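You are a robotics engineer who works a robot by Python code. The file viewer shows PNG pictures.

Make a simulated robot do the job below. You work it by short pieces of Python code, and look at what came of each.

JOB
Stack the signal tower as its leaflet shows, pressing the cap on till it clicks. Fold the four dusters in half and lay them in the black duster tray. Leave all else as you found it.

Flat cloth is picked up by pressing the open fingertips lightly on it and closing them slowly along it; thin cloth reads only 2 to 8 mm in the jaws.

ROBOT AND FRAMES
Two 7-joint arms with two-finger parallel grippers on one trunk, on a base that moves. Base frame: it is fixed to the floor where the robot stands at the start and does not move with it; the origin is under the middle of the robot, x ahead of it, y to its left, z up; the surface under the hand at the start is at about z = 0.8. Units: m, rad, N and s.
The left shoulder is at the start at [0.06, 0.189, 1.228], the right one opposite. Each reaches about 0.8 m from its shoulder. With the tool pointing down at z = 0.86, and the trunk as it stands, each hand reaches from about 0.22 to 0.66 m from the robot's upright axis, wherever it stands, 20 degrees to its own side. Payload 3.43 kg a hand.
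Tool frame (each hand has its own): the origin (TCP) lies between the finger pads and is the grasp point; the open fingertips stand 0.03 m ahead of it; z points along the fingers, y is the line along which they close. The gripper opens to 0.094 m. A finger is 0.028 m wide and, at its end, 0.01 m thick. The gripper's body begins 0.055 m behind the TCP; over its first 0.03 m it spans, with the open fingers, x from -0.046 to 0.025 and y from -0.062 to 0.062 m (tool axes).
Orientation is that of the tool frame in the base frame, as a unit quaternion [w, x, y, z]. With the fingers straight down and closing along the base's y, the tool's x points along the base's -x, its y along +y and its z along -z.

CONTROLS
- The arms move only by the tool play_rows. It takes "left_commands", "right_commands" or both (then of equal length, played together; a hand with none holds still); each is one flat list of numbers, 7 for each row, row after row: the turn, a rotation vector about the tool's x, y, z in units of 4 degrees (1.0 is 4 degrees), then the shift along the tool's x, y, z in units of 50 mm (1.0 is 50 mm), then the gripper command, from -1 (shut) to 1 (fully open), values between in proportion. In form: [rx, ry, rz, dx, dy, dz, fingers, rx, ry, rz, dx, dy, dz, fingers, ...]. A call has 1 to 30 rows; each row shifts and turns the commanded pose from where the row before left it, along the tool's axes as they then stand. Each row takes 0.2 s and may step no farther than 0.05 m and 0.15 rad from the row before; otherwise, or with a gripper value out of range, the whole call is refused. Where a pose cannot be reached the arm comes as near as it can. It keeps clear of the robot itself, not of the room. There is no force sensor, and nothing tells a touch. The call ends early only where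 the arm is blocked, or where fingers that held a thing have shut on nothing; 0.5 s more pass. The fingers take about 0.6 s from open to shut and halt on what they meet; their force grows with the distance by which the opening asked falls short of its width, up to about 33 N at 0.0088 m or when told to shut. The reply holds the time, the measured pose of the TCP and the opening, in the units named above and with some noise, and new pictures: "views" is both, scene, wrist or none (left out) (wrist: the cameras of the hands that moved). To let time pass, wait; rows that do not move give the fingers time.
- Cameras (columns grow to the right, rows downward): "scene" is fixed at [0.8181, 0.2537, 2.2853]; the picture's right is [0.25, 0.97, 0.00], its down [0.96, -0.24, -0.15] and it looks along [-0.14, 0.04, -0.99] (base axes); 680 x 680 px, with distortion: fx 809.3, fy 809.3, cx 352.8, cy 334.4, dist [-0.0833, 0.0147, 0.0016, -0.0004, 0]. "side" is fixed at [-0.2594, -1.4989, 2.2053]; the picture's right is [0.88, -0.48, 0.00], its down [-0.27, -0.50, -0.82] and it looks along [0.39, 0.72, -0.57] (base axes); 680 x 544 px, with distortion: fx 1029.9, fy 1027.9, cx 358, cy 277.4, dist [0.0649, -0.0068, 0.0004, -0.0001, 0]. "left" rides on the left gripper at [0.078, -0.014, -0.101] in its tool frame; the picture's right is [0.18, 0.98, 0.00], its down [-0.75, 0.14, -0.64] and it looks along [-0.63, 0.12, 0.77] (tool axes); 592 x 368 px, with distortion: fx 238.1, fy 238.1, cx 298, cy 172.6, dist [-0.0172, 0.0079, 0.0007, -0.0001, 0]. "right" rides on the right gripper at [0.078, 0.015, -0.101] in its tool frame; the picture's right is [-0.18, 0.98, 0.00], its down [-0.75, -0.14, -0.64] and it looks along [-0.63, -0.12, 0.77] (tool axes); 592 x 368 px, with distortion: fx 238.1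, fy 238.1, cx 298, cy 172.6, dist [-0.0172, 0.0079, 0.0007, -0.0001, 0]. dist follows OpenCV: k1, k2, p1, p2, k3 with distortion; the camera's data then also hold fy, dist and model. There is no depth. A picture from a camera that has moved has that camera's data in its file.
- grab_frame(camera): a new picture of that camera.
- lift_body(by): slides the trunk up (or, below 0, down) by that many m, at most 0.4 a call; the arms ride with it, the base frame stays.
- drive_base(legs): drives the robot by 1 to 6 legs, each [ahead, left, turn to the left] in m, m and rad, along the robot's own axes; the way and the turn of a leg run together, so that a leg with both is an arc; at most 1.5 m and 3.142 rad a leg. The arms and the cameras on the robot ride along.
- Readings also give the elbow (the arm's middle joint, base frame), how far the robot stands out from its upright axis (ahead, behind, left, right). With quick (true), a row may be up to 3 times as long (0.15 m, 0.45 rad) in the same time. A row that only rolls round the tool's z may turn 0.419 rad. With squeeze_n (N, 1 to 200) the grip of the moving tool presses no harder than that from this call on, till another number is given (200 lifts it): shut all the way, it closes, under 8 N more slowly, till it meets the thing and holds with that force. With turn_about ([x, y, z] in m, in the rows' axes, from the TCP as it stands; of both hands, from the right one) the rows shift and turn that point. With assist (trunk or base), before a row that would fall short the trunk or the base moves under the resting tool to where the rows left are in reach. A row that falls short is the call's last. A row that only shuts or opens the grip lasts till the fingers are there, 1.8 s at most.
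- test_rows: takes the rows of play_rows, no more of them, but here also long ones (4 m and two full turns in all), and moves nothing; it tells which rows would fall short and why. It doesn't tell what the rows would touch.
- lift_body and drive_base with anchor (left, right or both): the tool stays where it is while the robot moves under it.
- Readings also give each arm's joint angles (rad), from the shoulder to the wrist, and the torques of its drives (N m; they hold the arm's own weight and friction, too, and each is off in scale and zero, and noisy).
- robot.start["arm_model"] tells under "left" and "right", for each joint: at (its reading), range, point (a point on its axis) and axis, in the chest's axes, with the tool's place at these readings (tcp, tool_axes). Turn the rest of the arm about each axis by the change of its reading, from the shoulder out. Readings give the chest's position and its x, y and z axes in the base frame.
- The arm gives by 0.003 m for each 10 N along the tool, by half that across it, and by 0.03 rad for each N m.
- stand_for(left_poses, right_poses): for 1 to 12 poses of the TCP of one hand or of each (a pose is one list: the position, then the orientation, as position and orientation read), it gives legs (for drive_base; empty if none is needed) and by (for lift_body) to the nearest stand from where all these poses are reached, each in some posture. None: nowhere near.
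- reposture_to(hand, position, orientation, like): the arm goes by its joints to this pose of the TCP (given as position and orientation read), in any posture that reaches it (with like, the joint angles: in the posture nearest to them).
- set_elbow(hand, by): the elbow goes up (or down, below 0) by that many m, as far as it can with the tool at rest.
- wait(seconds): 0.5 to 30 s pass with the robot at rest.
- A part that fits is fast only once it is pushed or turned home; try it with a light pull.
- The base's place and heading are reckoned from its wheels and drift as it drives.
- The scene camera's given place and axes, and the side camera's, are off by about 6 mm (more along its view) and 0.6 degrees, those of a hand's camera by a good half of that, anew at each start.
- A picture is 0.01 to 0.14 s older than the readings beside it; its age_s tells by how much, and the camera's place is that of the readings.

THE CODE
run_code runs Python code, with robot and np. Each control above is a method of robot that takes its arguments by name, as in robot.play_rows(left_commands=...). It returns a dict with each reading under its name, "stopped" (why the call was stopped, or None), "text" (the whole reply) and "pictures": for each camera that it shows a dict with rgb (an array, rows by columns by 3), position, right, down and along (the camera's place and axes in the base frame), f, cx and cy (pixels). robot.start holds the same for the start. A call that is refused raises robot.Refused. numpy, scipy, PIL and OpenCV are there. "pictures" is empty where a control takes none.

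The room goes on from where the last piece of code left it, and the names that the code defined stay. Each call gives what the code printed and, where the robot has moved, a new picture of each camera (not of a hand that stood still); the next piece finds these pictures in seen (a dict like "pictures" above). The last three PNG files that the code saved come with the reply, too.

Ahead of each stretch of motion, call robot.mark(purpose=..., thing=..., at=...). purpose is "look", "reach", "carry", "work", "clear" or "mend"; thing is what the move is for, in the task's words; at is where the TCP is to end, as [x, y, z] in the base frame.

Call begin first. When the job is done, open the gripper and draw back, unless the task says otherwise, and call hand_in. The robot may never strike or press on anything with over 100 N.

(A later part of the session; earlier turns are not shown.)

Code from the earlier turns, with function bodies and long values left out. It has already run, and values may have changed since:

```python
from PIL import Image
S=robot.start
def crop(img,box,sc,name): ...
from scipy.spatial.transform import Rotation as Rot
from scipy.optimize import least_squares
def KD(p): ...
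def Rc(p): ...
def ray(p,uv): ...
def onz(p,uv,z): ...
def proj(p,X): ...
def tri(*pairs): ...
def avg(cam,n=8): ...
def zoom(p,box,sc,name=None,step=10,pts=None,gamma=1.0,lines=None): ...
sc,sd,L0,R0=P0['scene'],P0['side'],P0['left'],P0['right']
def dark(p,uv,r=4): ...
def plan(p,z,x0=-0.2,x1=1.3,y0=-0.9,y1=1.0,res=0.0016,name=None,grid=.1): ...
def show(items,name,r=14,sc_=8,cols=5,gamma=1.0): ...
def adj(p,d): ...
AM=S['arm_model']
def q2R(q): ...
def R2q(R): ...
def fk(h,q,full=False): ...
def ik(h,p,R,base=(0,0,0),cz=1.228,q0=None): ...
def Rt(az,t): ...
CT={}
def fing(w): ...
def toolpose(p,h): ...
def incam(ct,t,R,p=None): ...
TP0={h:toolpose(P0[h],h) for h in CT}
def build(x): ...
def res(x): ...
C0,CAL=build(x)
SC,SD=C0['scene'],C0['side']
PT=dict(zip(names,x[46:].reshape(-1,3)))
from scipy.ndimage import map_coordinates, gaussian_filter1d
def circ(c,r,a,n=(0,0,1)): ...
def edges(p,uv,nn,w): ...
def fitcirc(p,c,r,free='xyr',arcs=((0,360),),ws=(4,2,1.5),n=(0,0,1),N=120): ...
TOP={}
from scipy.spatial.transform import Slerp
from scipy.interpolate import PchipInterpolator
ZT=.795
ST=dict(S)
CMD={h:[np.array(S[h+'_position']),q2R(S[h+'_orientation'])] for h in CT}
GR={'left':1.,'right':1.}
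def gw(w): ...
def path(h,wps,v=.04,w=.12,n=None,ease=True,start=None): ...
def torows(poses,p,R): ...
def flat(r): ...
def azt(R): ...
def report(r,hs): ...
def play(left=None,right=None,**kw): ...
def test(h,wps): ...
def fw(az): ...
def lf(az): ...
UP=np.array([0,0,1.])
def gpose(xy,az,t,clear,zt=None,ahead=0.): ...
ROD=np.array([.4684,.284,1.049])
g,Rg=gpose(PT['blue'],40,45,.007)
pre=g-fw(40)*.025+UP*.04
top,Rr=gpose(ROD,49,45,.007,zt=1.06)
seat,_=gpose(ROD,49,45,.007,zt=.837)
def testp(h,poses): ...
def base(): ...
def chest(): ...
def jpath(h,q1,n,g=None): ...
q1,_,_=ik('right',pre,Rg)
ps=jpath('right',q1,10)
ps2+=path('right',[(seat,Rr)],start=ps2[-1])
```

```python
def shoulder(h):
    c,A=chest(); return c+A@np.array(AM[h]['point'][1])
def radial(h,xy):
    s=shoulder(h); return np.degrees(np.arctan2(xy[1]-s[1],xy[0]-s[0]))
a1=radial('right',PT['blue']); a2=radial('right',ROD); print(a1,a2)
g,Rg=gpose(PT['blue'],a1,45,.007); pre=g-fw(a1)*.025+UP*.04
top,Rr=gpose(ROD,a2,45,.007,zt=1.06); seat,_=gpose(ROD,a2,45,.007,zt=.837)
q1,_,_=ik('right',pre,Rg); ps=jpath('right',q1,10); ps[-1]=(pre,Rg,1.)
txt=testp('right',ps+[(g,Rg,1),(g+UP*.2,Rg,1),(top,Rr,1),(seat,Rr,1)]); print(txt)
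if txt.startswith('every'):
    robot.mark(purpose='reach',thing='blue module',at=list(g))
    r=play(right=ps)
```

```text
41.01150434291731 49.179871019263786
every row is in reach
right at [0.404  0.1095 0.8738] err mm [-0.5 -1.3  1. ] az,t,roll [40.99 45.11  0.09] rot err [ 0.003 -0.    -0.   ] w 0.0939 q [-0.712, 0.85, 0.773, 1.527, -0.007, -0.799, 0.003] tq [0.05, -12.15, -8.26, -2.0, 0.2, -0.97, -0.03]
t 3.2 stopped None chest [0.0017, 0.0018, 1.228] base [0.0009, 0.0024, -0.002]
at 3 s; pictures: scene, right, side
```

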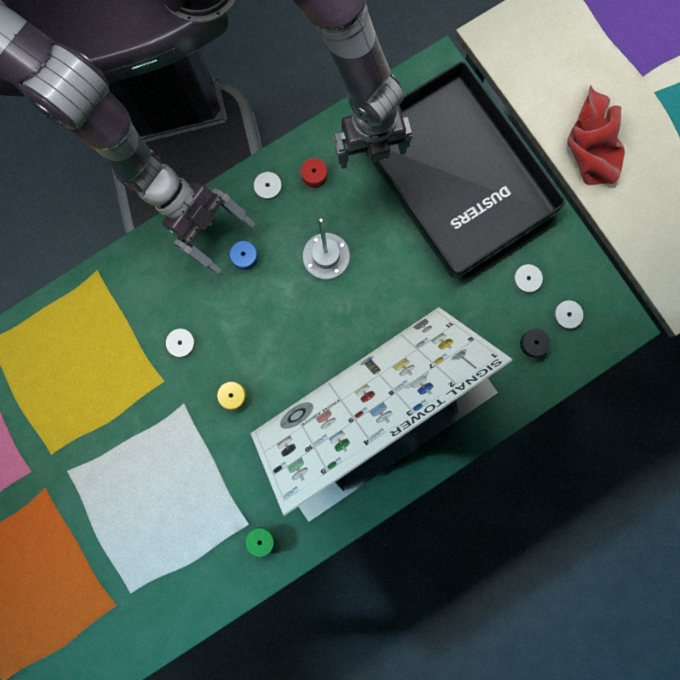

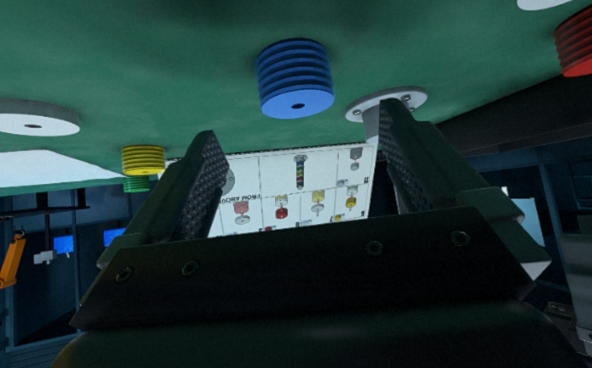

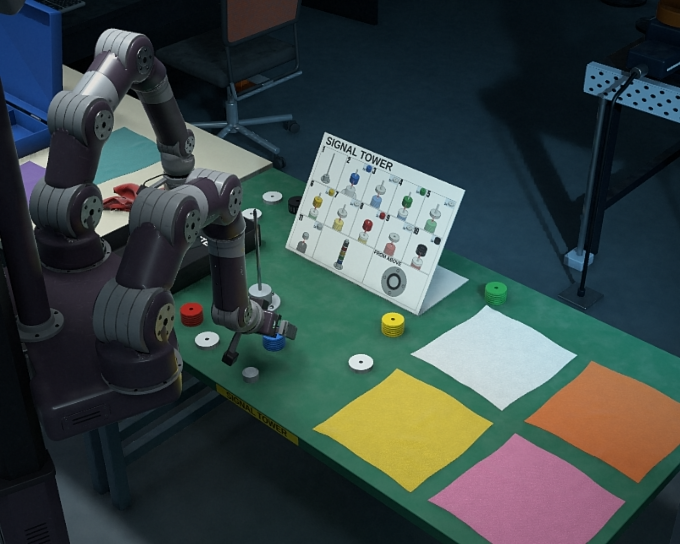

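```python
def view(c,n=8):
    p=avg(c,n)
    if c=='scene': return dict(SC,rgb=p['rgb'])
    if c=='side': return dict(SD,rgb=p['rgb'])
    t,R=toolpose(p,c); q=incam(CAL[c],t,R,p); q['t']=t;q['R']=R; return q
V=view('right');s1=view('scene');d1=view('side',12)
print(V['t'],azt(V['R']))
v,m,n,e=fitcirc(V,PT['blue'],.0242,free='xyz',ws=(6,3,1.5)); print(v,m,n, v[:3]-PT['blue'])
print('w2',fitcirc(V,PT['w2'],.0263,free='xyz',ws=(6,3,1.5))[:3],PT['w2'])
zoom(V,(200,20,450,240),5,'a.png',10,pts=e,gamma=.8)
zoom(d1,(235,198,285,315),9,'b.png',5,pts=proj(SD,[ROD,np.r_[ROD[:2],.837]]),gamma=.8)
```

```text
[0.4035 0.1103 0.8738] (np.float64(40.98), np.float64(45.11), np.float64(0.13))
[0.432  0.1373 0.8283 0.0242] 0.08433598150118678 118 [-0.0002  0.0025  0.0011]
w2 (array([ 0.5619, -0.018 ,  0.8073,  0.0263]), np.float64(0.08083003679867559), 82) [ 0.5617 -0.0198  0.806 ]
at 3 s; pictures: a.png, b.png
```

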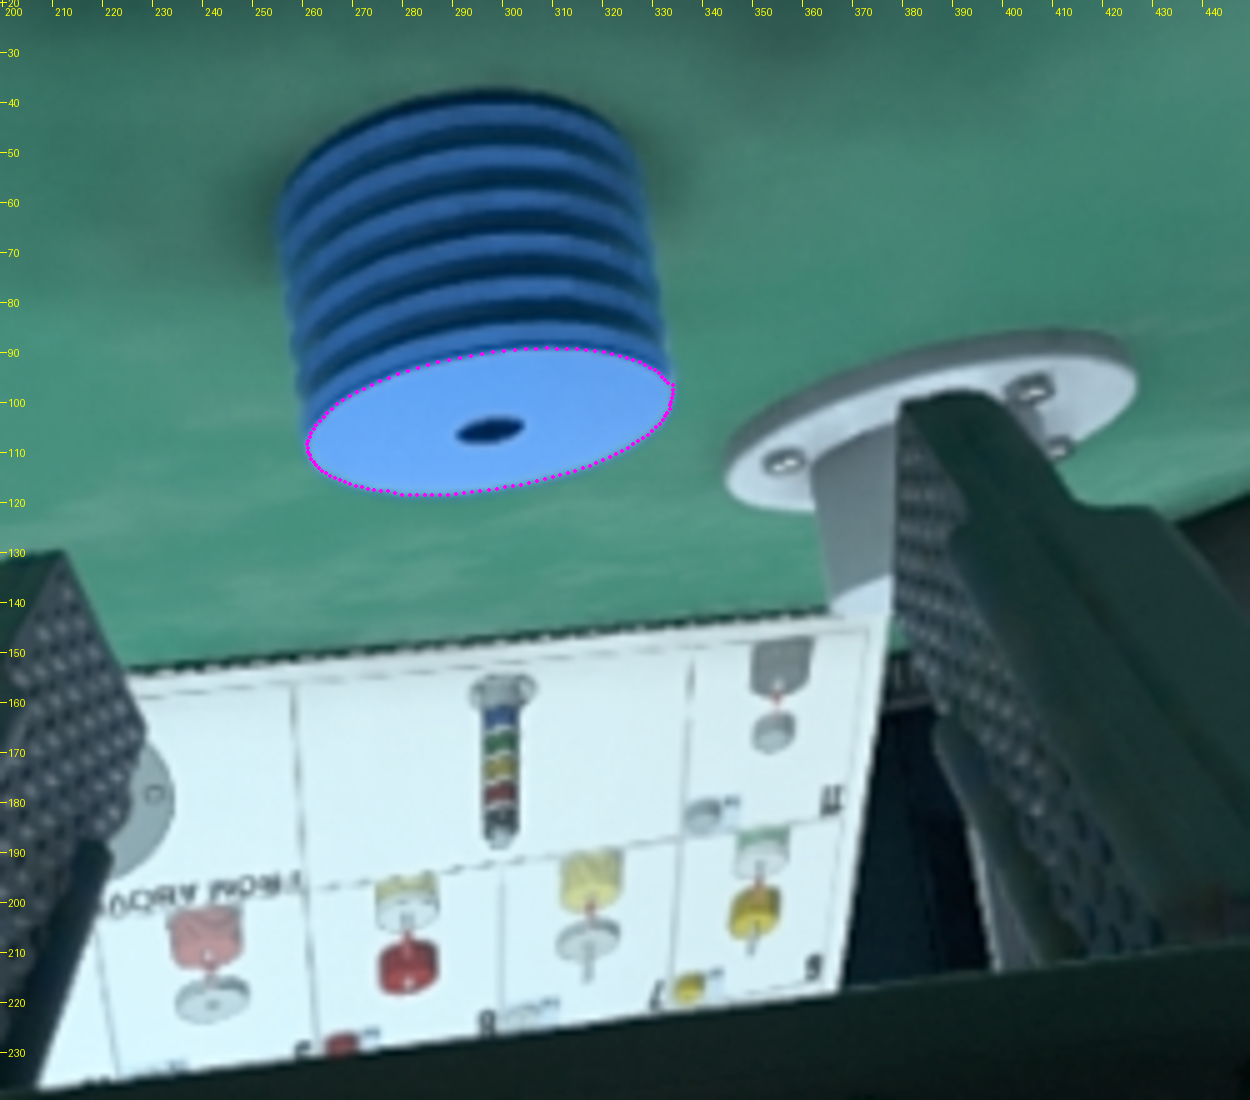

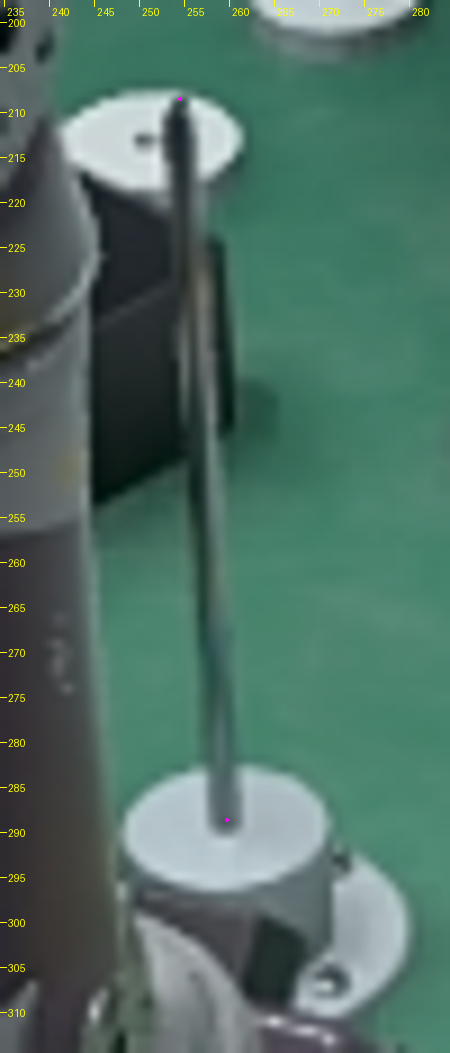

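```python
def resync(h,V):
    "steady offset between my count of the command and the measured pose"
    CMD[h]=[V['t'].copy(),V['R'].copy()]
resync('right',V)
g,Rg=gpose(v[:2],a1,45,.007,zt=v[2]-.032)
ps=path('right',[(g,Rg)],v=.025)
r=play(right=ps+[(g,Rg,-1.)])
V=view('right');s1=view('scene')
vb,m,n,e=fitcirc(V,v[:3],.0242,free='xyz',ws=(5,3,1.5)); print(vb,m,n,'in tool',V['R'].T@(vb[:3]-V['t']))
zoom(V,(200,60,400,230),6,'a.png',10,pts=e,gamma=.7)
zoom(s1,(190,200,290,300),8,'b.png',10)
```

```text
right at [0.4239 0.1282 0.8344] err mm [ 0.7 -1.5  0.4] az,t,roll [40.98 44.88  0.18] rot err [ 0.001  0.004 -0.   ] w 0.0489 q [-0.717, 1.03, 0.712, 1.346, 0.0, -0.731, 0.003] tq [-0.44, -12.89, -7.82, -1.45, 0.13, -1.08, -0.12]
t 5.4 stopped None chest [0.0019, 0.0019, 1.228] base [0.0009, 0.0024, -0.002]
[0.4326 0.1372 0.8286 0.0242] 0.1321284318266276 117 in tool [-0.0047 -0.0002  0.0128]
at 5 s; pictures: scene, right, side, a.png, b.png
```

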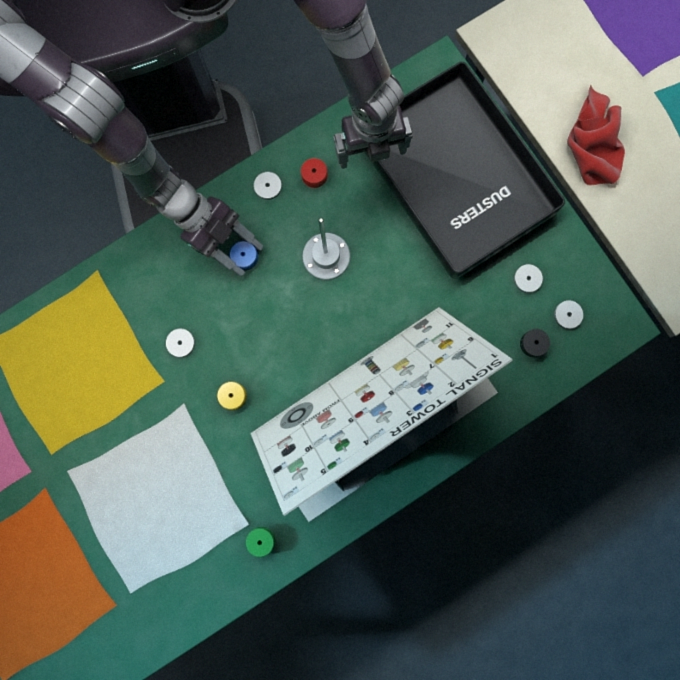

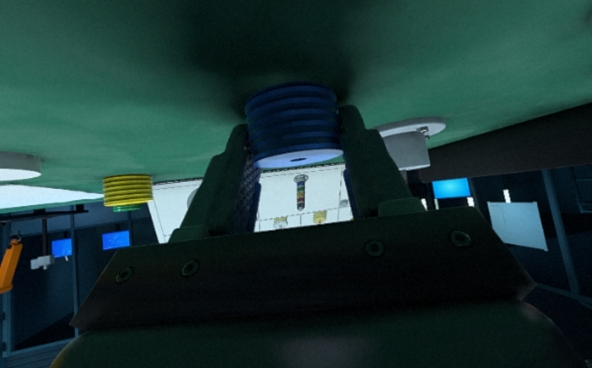

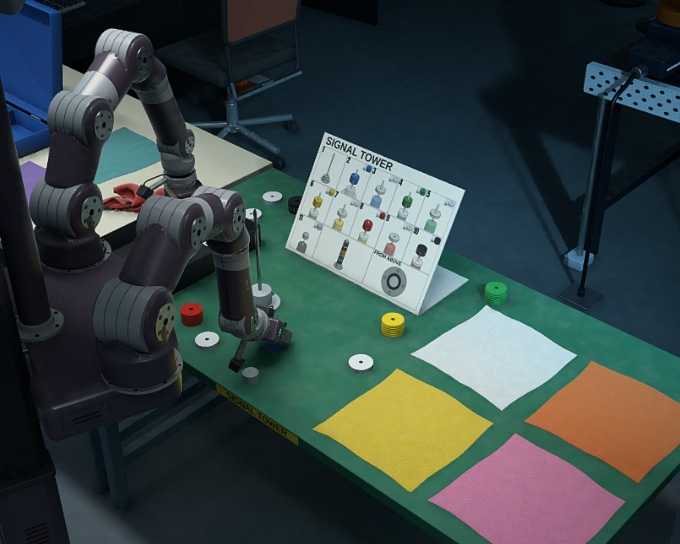

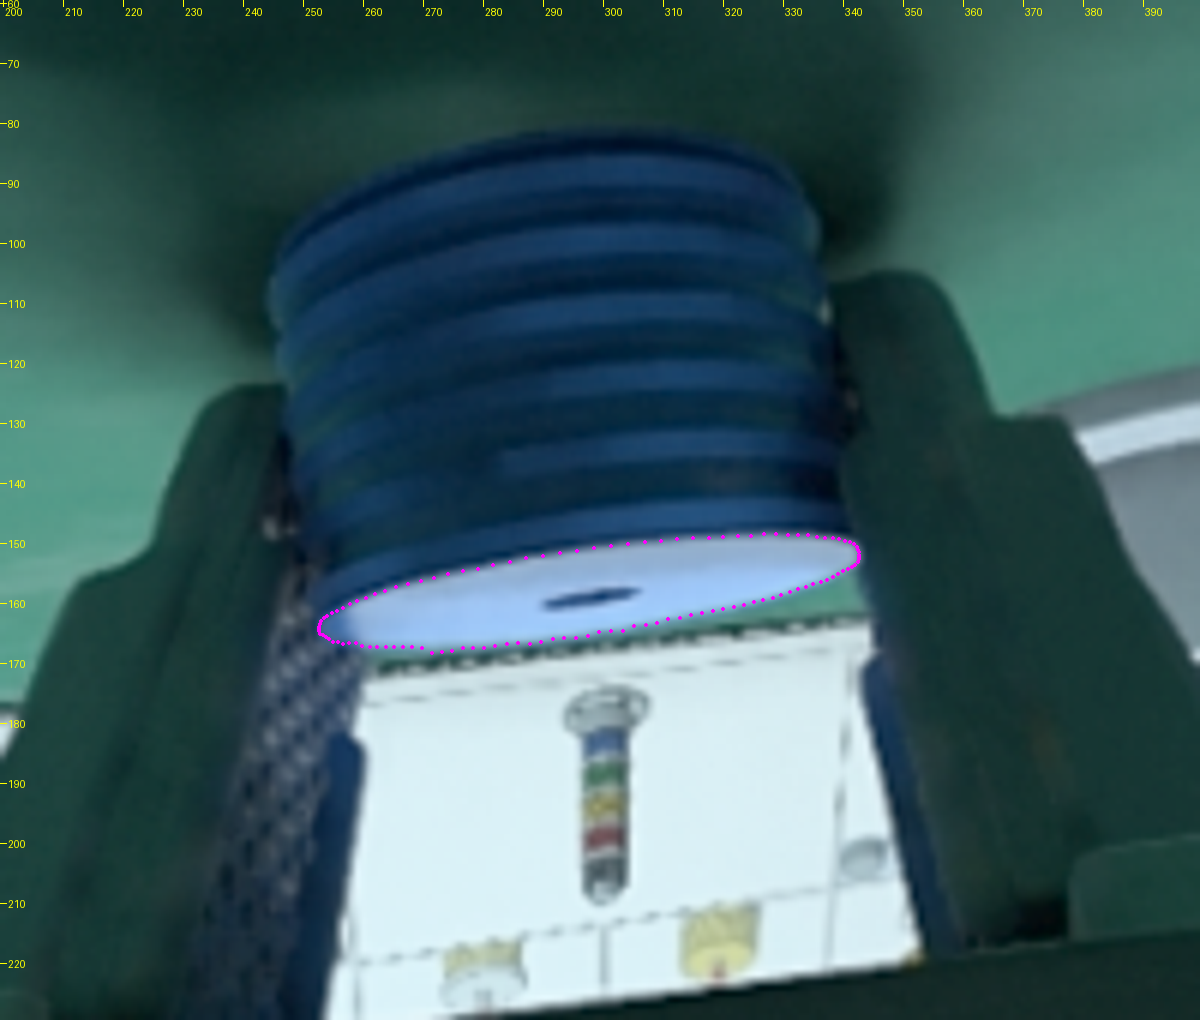

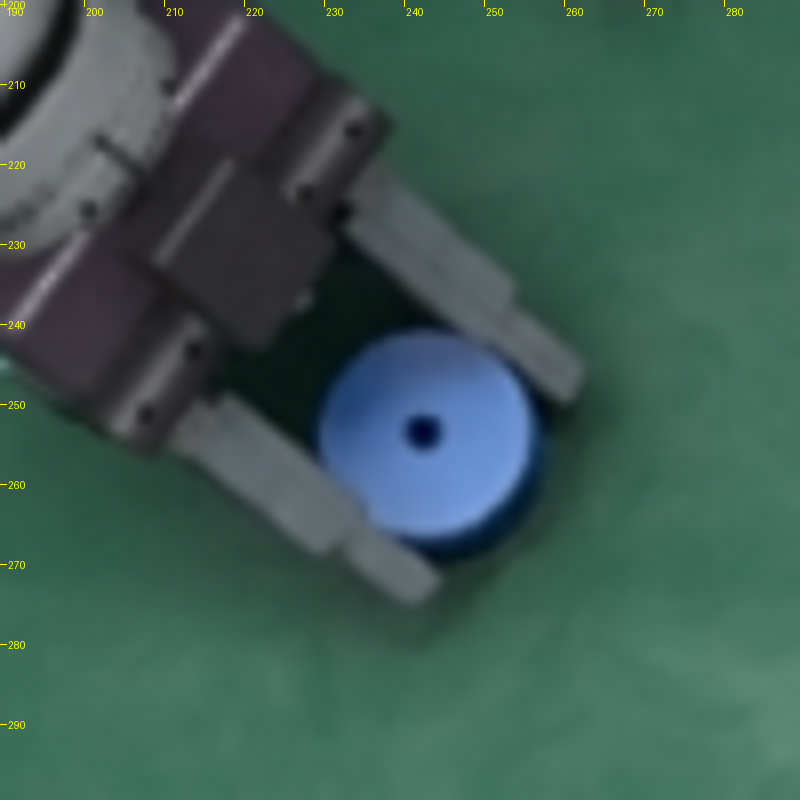

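```python
HELD={'right':dict(top=V['R'].T@(vb[:3]-V['t']),n=V['R'].T@UP,r=.0242,h=.032,R0=CMD['right'][1].copy())}
OFF={'right':np.array([0,.002,.001]),'left':np.zeros(3)}   # told minus world
def over(h,az,gap,t=45):
    R=Rt(az,t); H=HELD[h]
    return ROD+OFF[h]+UP*(gap+H['h'])-R@H['top'],R
top,Rr=over('right',a2,.010)
p0=CMD['right'][0]
mid=p0+(top-p0)*np.array([.35,.35,0]); mid[2]=top[2]-.02
ps=path('right',[(p0+UP*.06,None),(mid,Rt(a1+.4*(a2-a1),45)),(top,Rr)],v=.04)
print(len(ps),[np.round(p[0],3) for p in ps]); txt=testp('right',ps); print(txt)
if txt.startswith('every'):
    robot.mark(purpose='carry',thing='blue module',at=list(top-UP*.222))
    r=play(right=ps)
    V=view('right');s1=view('scene');d1=view('side')
    zoom(V,(220,20,380,200),6,'a.png',10,gamma=.7)
    zoom(s1,(270,160,370,280),8,'b.png',10)
```

```text
10 [array([0.423, 0.13 , 0.856]), array([0.423, 0.13 , 0.895]), array([0.424, 0.133, 0.937]), array([0.426, 0.14 , 0.983]), array([0.429, 0.152, 1.026]), array([0.432, 0.167, 1.06 ]), array([0.437, 0.183, 1.079]), array([0.444, 0.213, 1.09 ]), array([0.455, 0.256, 1.097]), array([0.46 , 0.277, 1.098])]
every row is in reach
right at [0.4602 0.2762 1.0978] err mm [ 0.  -0.6  0. ] az,t,roll [49.12 44.77  0.1 ] rot err [-0.002  0.004 -0.001] w 0.0489 q [-0.86, 0.644, 0.374, 1.328, -0.017, 0.01, 0.019] tq [-0.09, -14.32, -11.76, -5.59, 0.08, -1.13, -0.04]
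t 7.9 stopped None chest [0.0018, 0.0023, 1.228] base [0.0009, 0.0024, -0.002]
at 8 s; pictures: scene, right, side, a.png, b.png
```

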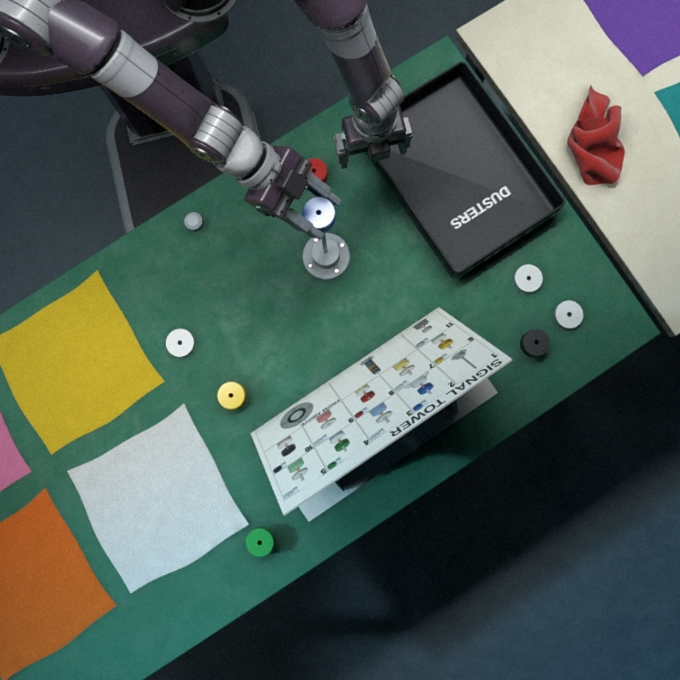

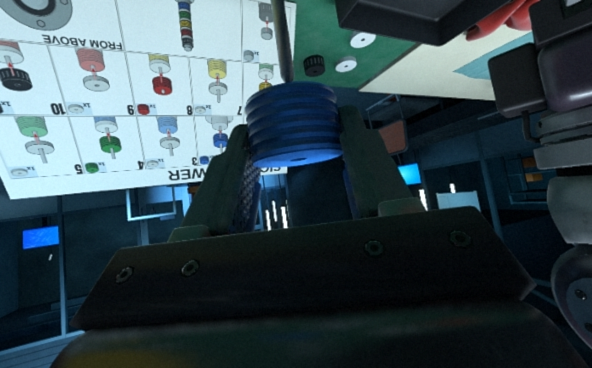

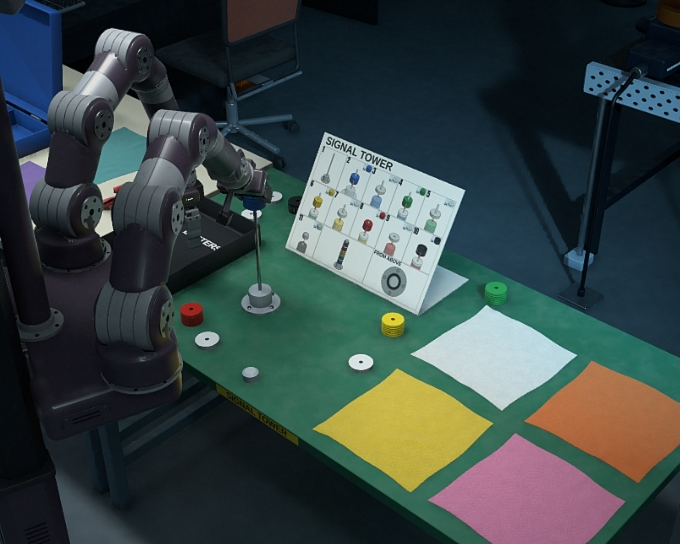

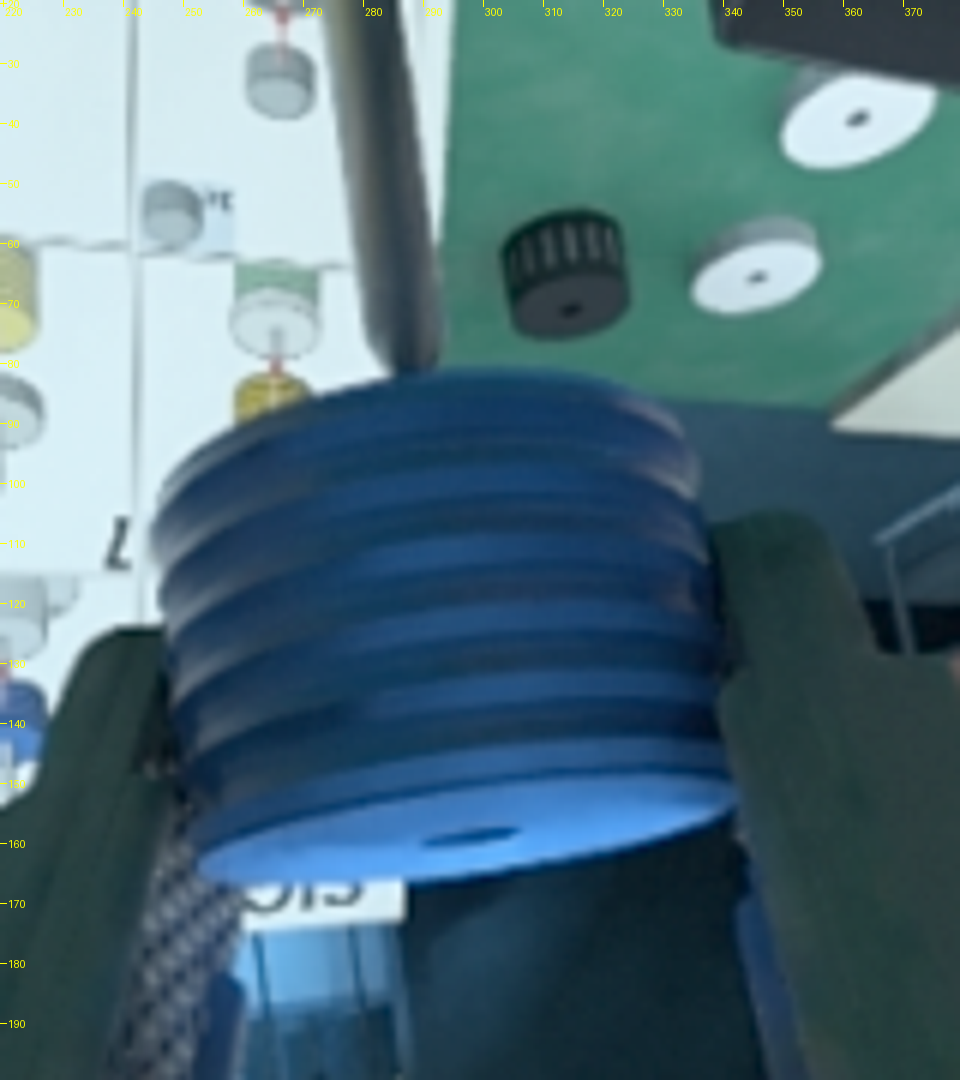

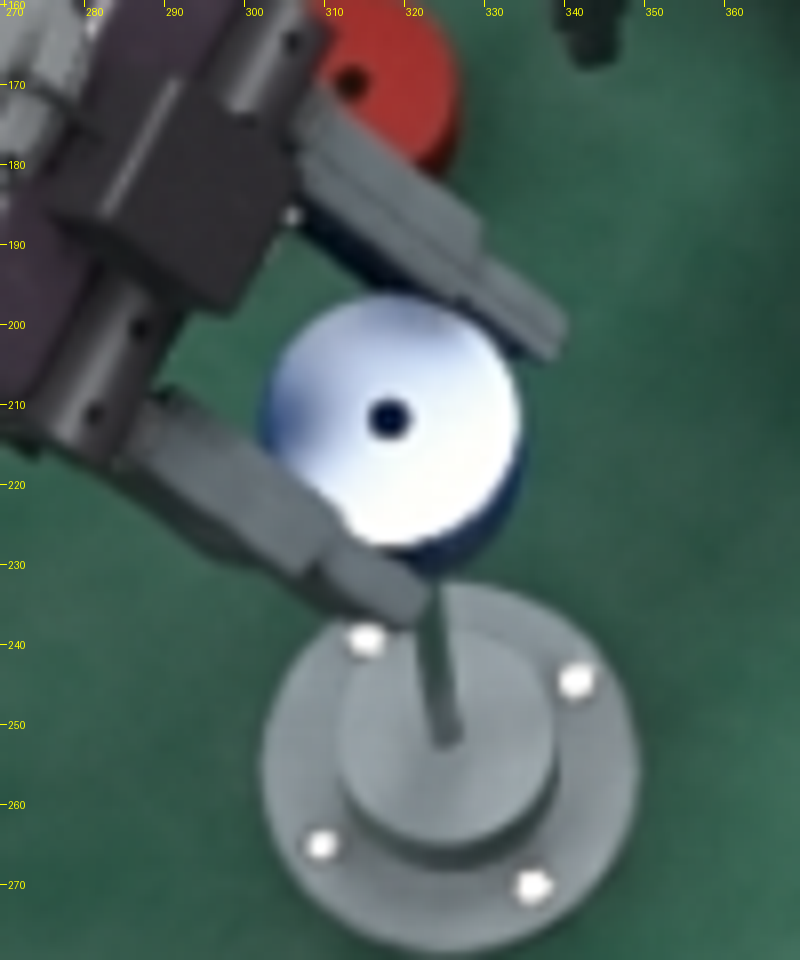

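```python
tipuv=None
g_=sc['rgb'].astype(float).min(2)[214:226,315:327]; m_=np.clip(g_-150,0,None); yy,xx=np.mgrid[214:226,315:327]; tipuv=np.array([(m_*xx).sum(),(m_*yy).sum()])/m_.sum()
print(tipuv,onz(SC,tipuv,1.049),onz(SC,tipuv,1.05))
def fitrod(p,c,az,z0,z1,r=.0036,ws=(5,2.5,1.5)):
    c=np.array(c[:2],float); zz=np.linspace(z0,z1,25); v=np.array([0.,r])
    def pts(v):
        cc=np.r_[c,0]+lf(az)*v[0]; d=cc-p['position']; d[2]=0; d/=np.linalg.norm(d); s=np.array([-d[1],d[0],0])
        return np.vstack([cc+s*k*v[1]+zz[:,None]*UP for k in(-1,1)])
    for w in ws:
        uv=proj(p,pts(v)); t=proj(p,pts(v)+UP*.001)-uv; t/=np.linalg.norm(t,axis=1)[:,None]; nn=np.c_[t[:,1],-t[:,0]]
        e,ok=edges(p,uv,nn,w)
        s=least_squares(lambda d:np.r_[((proj(p,pts(v+d))-e)*nn).sum(1)[ok],(v[1]+d[1]-r)/.0001],np.zeros(2),loss='cauchy',f_scale=.4*max(1,w/2),x_scale=.001); v=v+s.x
    return v,np.median(abs(s.fun)),e[ok]
def align(h,az,save=True):
    H=HELD[h]; V=view(h); s1=view('scene')
    c=V['t']+V['R']@H['top']; n=V['R']@H['n']
    vh,m,k,e=fitcirc(V,c,H['r'],free='xyz',ws=(3,1.5),n=n)
    print('hand: top moved in grip',np.round((vh[:3]-c)*1e3,1),round(m,2),k,'lean deg',np.round(np.degrees(n[:2]),2))
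    c=vh[:3]; b=c-n*H['h']
    zt=c[2]-OFF[h][2]
    vs,m,k,es=fitcirc(s1,np.r_[c[:2]-OFF[h][:2],zt],H['r'],free='xyr',ws=(5,2,1.5)); 
    hu=dark(s1,proj(s1,vs[:3]),4); ho=onz(s1,hu,zt)
    print('scene: top',vs,round(m,2),k,'hole',ho)
    d=np.r_[ROD[:2]-(ho[:2]+b[:2]-c[:2]),0]
    print('scene says move: fwd %.1f left %.1f mm'%(d@fw(az)*1e3,d@lf(az)*1e3),'gap %.1f'%((zt-H['h']-ROD[2])*1e3))
    rz=ROD[2]+OFF[h][2]
    vr,m,er=fitrod(V,b+d,az,rz-.05,rz-.008)
    print('hand says move: left %.1f mm'%((d@lf(az)+vr[0])*1e3),'rod r',round(vr[1],4),round(m,2))
    if save:
        u=proj(V,b); box=(int(u[0])-80,0,int(u[0])+80,200)
        A=zoom(V,box,4,None,10,pts=np.vstack([e,er,proj(V,[b,np.r_[(b+d+lf(az)*vr[0])[:2],rz]])]),gamma=.7); B=zoom(s1,(270,170,370,270),8,None,10,pts=np.vstack([es,hu]))
        o=Image.new('RGB',(1440,800));o.paste(A,(0,0));o.paste(B,(640,0));o.save('a.png')
    return dict(V=V,d=d,dl=vr[0],b=b,c=c,n=n)
A=align('right',a2)
```

```text
[320.6321 219.9019] [0.469 0.285 1.049] [0.4693 0.2849 1.05  ]
hand: top moved in grip [0. 0. 0.] 0.15 110 lean deg [0.01 0.01]
scene: top [0.4679 0.2836 1.0911 0.0244] 0.13 89 hole [0.4677 0.2832 1.0911]
scene says move: fwd 1.0 left -0.0 mm gap 10.1
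hand says move: left 0.4 mm rod r 0.0038 0.11
at 8 s; pictures: a.png
```

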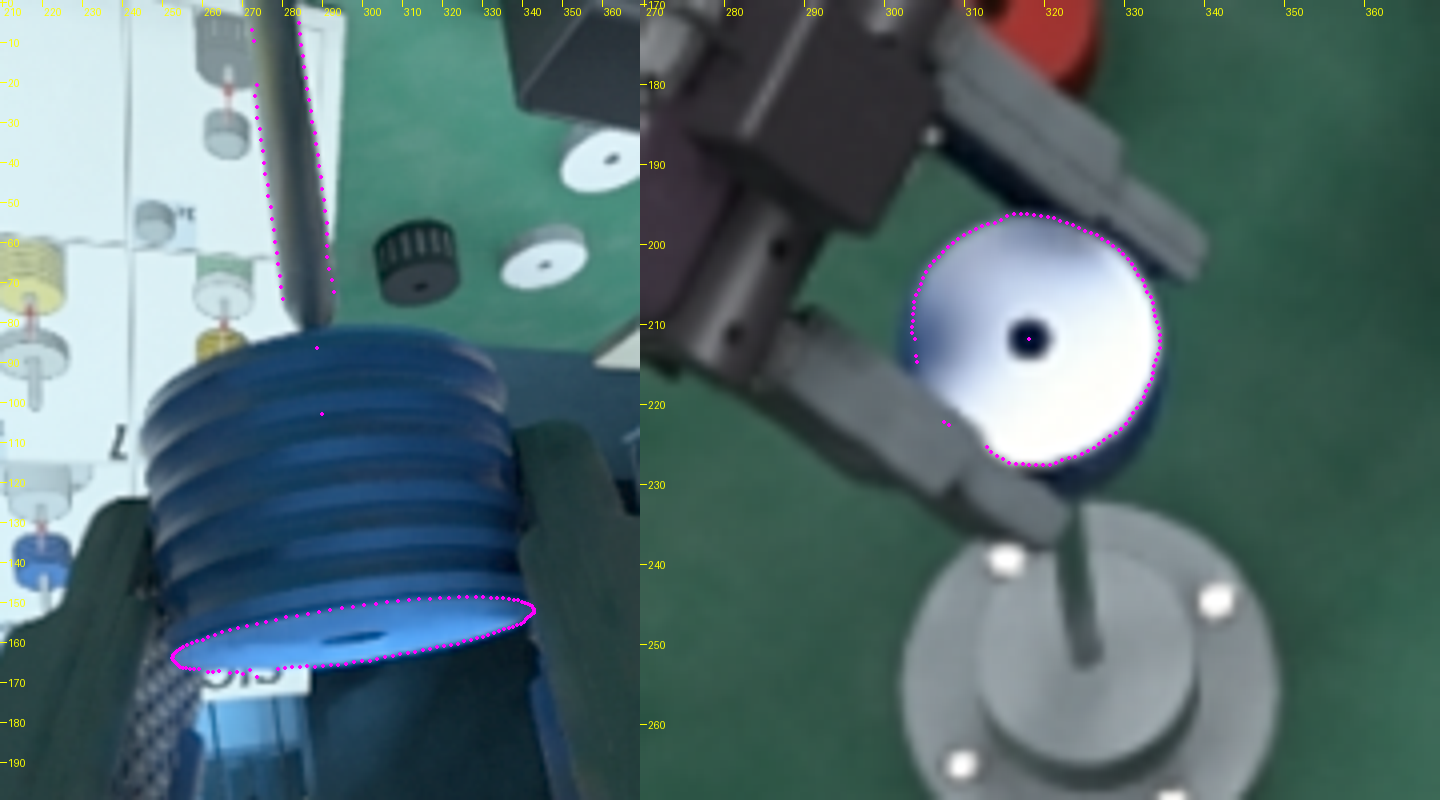

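```python
ROD=np.array([.4687,.2844,1.049])
p0,R0_=CMD['right']; d=fw(a2)*.0014+lf(a2)*.0004
ps=[(p0+d-UP*z,R0_,-1.) for z in (.003,.007,.012,.018,.026,.036,.046,.052)]
r=play(right=ps)
A=align('right',a2)
```

```text
right at [0.4612 0.2773 1.0453] err mm [ 0.4 -0.8 -0.5] az,t,roll [49.11 44.87  0.05] rot err [-0.001  0.002 -0.001] w 0.0489 q [-0.86, 0.775, 0.365, 1.319, 0.023, -0.103, -0.019] tq [0.31, -15.49, -11.99, -5.0, 0.13, -0.95, -0.11]
t 10.0 stopped None chest [0.0018, 0.0024, 1.2311] base [0.0009, 0.0024, -0.002]
hand: top moved in grip [ 0.1  0.1 -0. ] 0.14 106 lean deg [-0.03  0.04]
scene: top [0.4682 0.2847 1.0384 0.0243] 0.14 91 hole [0.469  0.2838 1.0384]
scene says move: fwd 0.3 left 0.7 mm gap -42.6
hand says move: left 0.4 mm rod r 0.0036 0.4
at 10 s; pictures: scene, right, side, a.png
```

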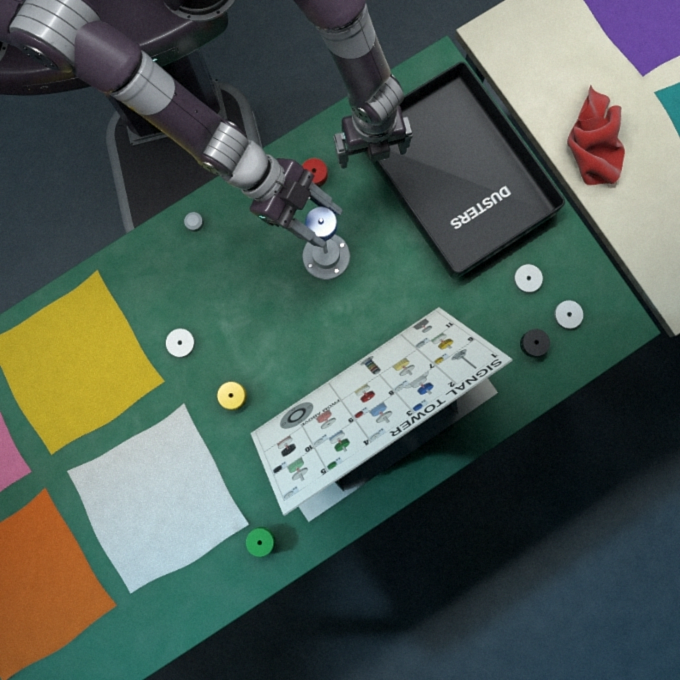

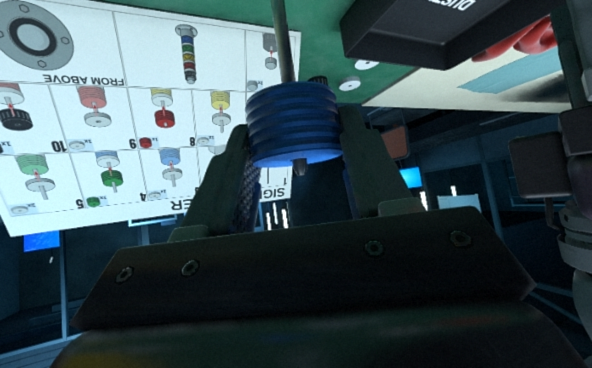

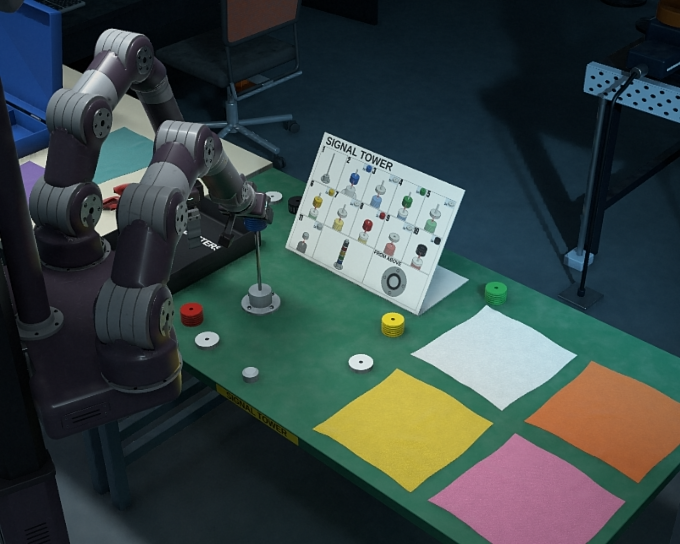

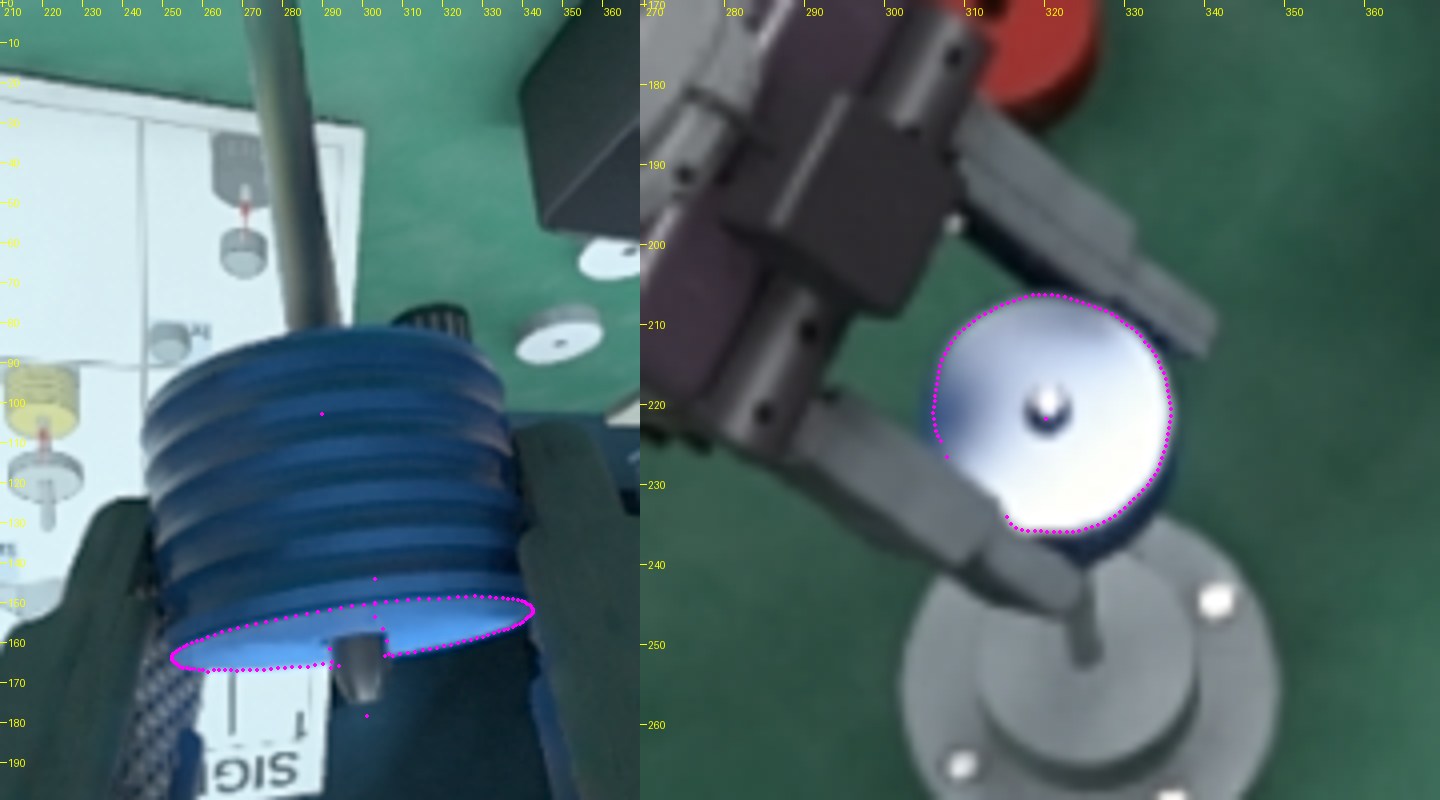

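```python
ROD[2]=1.0475
print(A['b'],A['c'])
p0,R0_=CMD['right']
dz=A['b'][2]-(.838+.0015)
ps=path('right',[(p0-UP*dz+lf(a2)*.0003,R0_)],v=.024)
r=play(right=ps)
V=view('right');s1=view('scene');d1=view('side')
H=HELD['right']; c=V['t']+V['R']@H['top']
vh,m,k,e=fitcirc(V,c,H['r'],free='xyz',ws=(3,1.5)); print(vh,c,m)
zoom(V,(210,0,380,200),5,'a.png',10,pts=e,gamma=.7)
zoom(s1,(270,190,370,290),8,'b.png',10)
```

```text
[0.4692 0.2874 1.0074] [0.4691 0.2874 1.0394]
right at [0.4613 0.2768 0.8769] err mm [ 0.7 -1.5 -0.9] az,t,roll [49.11 44.87  0.05] rot err [-0.001  0.002 -0.001] w 0.0489 q [-0.86, 1.227, 0.387, 1.023, 0.005, -0.281, 0.0] tq [0.51, -16.89, -10.8, -3.83, 0.11, -1.07, -0.08]
t 12.1 stopped None chest [0.0018, 0.0026, 1.2311] base [0.0009, 0.0024, -0.002]
[0.4693 0.2872 0.8707 0.0242] [0.469  0.287  0.8708] 0.1506077035330746
at 12 s; pictures: scene, right, side, a.png, b.png
```

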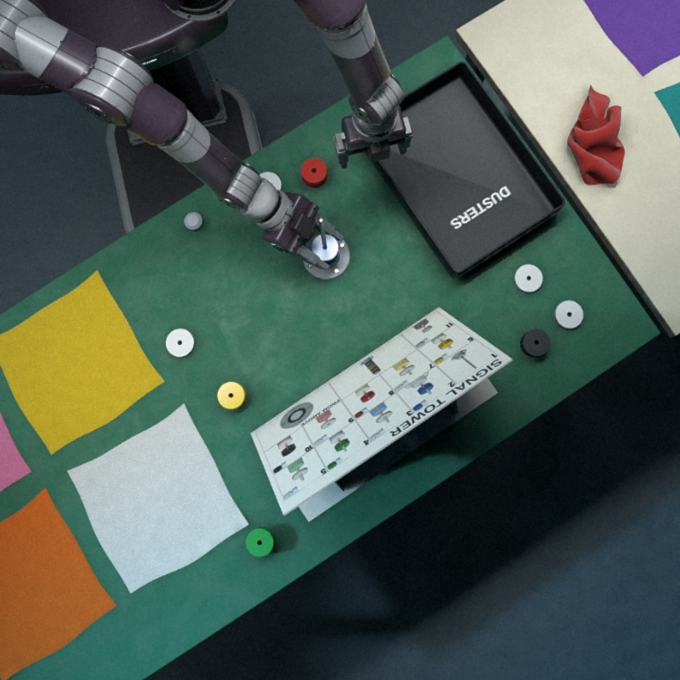

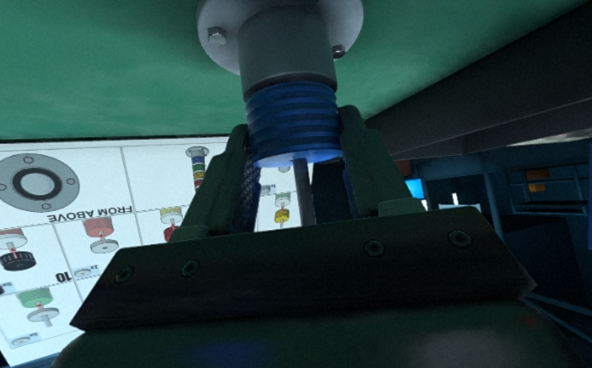

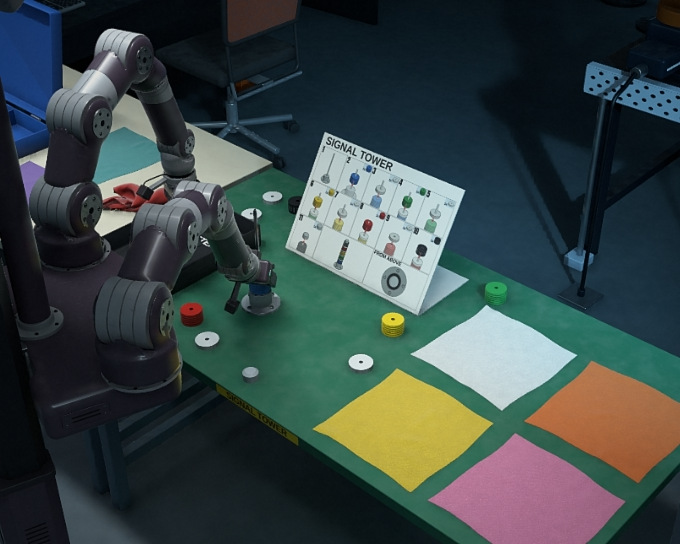

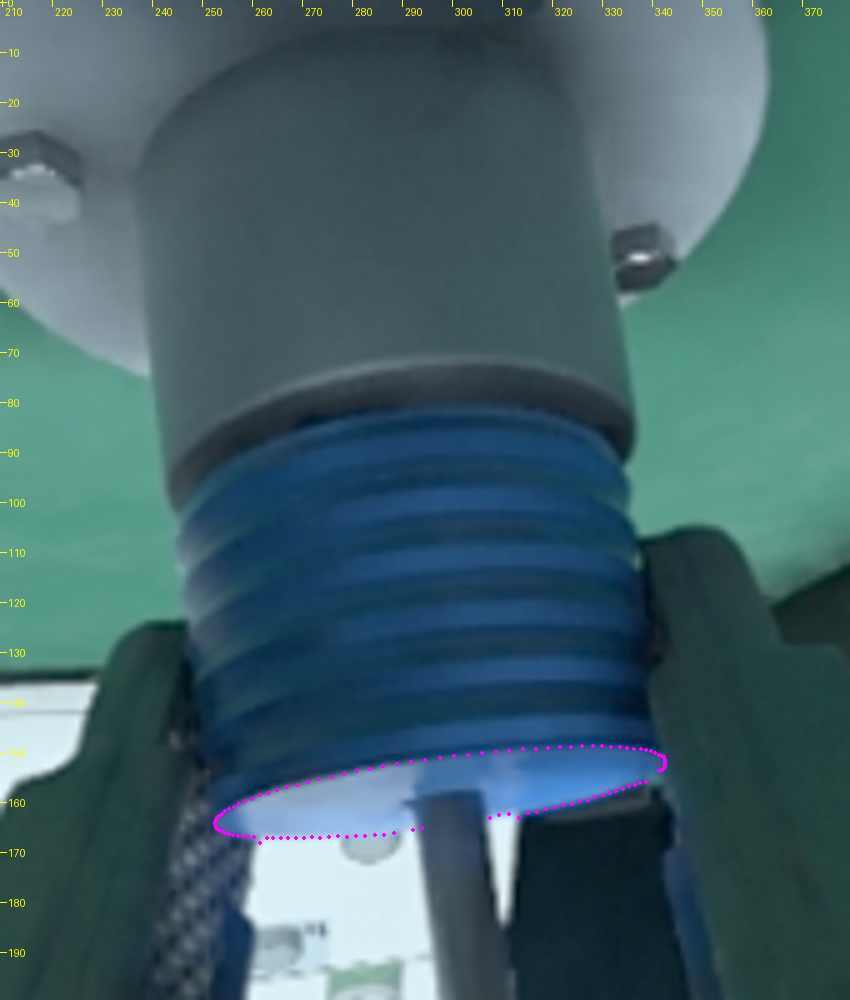

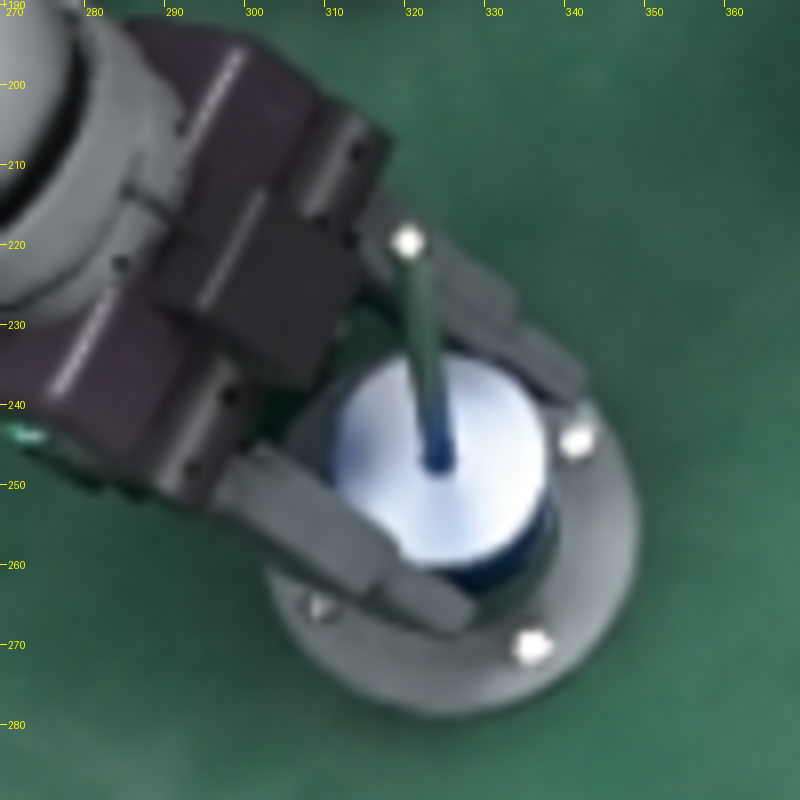

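```python
p0,R0_=CMD['right']; p1=p0-UP*.0025
play(right=[(p1,R0_,-1.)]+[(p1,R0_,1.)])
a1=radial('right',PT['w1'])
g,Rg=gpose(PT['w1']+OFF['right'],a1,45,.003); pre=g-fw(a1)*.02+UP*.035
ps=path('right',[(p1-fw(a2)*.075+UP*.004,R0_),(pre,Rg)],v=.04)
txt=testp('right',ps+[(g,Rg,1)]); print(txt)
if txt.startswith('every'):
    robot.mark(purpose='reach',thing='white disc',at=list(g))
    r=play(right=ps)
    V=view('right')
    v,m,n,e=fitcirc(V,PT['w1']+OFF['right'],.0263,free='xyz',ws=(6,3,1.5)); print(v,m,n,v[:3]-PT['w1'])
    vb,m,n,e2=fitcirc(V,v[:3]-UP*.011,.0263,free='z',arcs=((a1+120,a1+240),),ws=(4,2,1.5)); print(vb,m,n)
    zoom(V,(200,0,400,160),5,'a.png',10,pts=np.vstack([e,e2]),gamma=.7)
    s1=view('scene'); print('blue seat',fitcirc(s1,np.r_[ROD[:2],.867],.0244,free='xy')[:3])
```

```text
right at [0.462  0.2774 0.8749] err mm [ 1.4 -0.9 -0.4] az,t,roll [49.12 44.77  0.1 ] rot err [-0.002  0.004 -0.001] w 0.0939 q [-0.859, 1.236, 0.384, 1.014, 0.003, -0.276, 0.0] tq [0.24, -15.92, -10.53, -3.78, 0.13, -1.02, -0.09]
t 13.0 stopped None chest [0.0019, 0.0025, 1.2311] base [0.0009, 0.0024, -0.002]
every row is in reach
right at [0.2907 0.183  0.8636] err mm [ 0.7 -0.9 -0.2] az,t,roll [58.11 44.76 -0.28] rot err [-0.006 -0.002 -0.001] w 0.0939 q [-1.018, 0.911, 0.738, 1.583, 0.005, -0.874, -0.005] tq [0.24, -12.13, -7.75, -1.09, 0.03, -0.93, -0.02]
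t 14.8 stopped None chest [0.001, 0.0022, 1.2321] base [0.0009, 0.0024, -0.002]
[0.3072 0.2124 0.8068 0.0263] 0.06719422003198211 120 [0.0005 0.0035 0.0008]
[0.3072 0.2124 0.7958 0.0263] 0.18240646997433646 38
blue seat (array([0.4688, 0.2841, 0.867 , 0.0244]), np.float64(0.15879464820994382), 92)
at 15 s; pictures: scene, right, side, a.png
```

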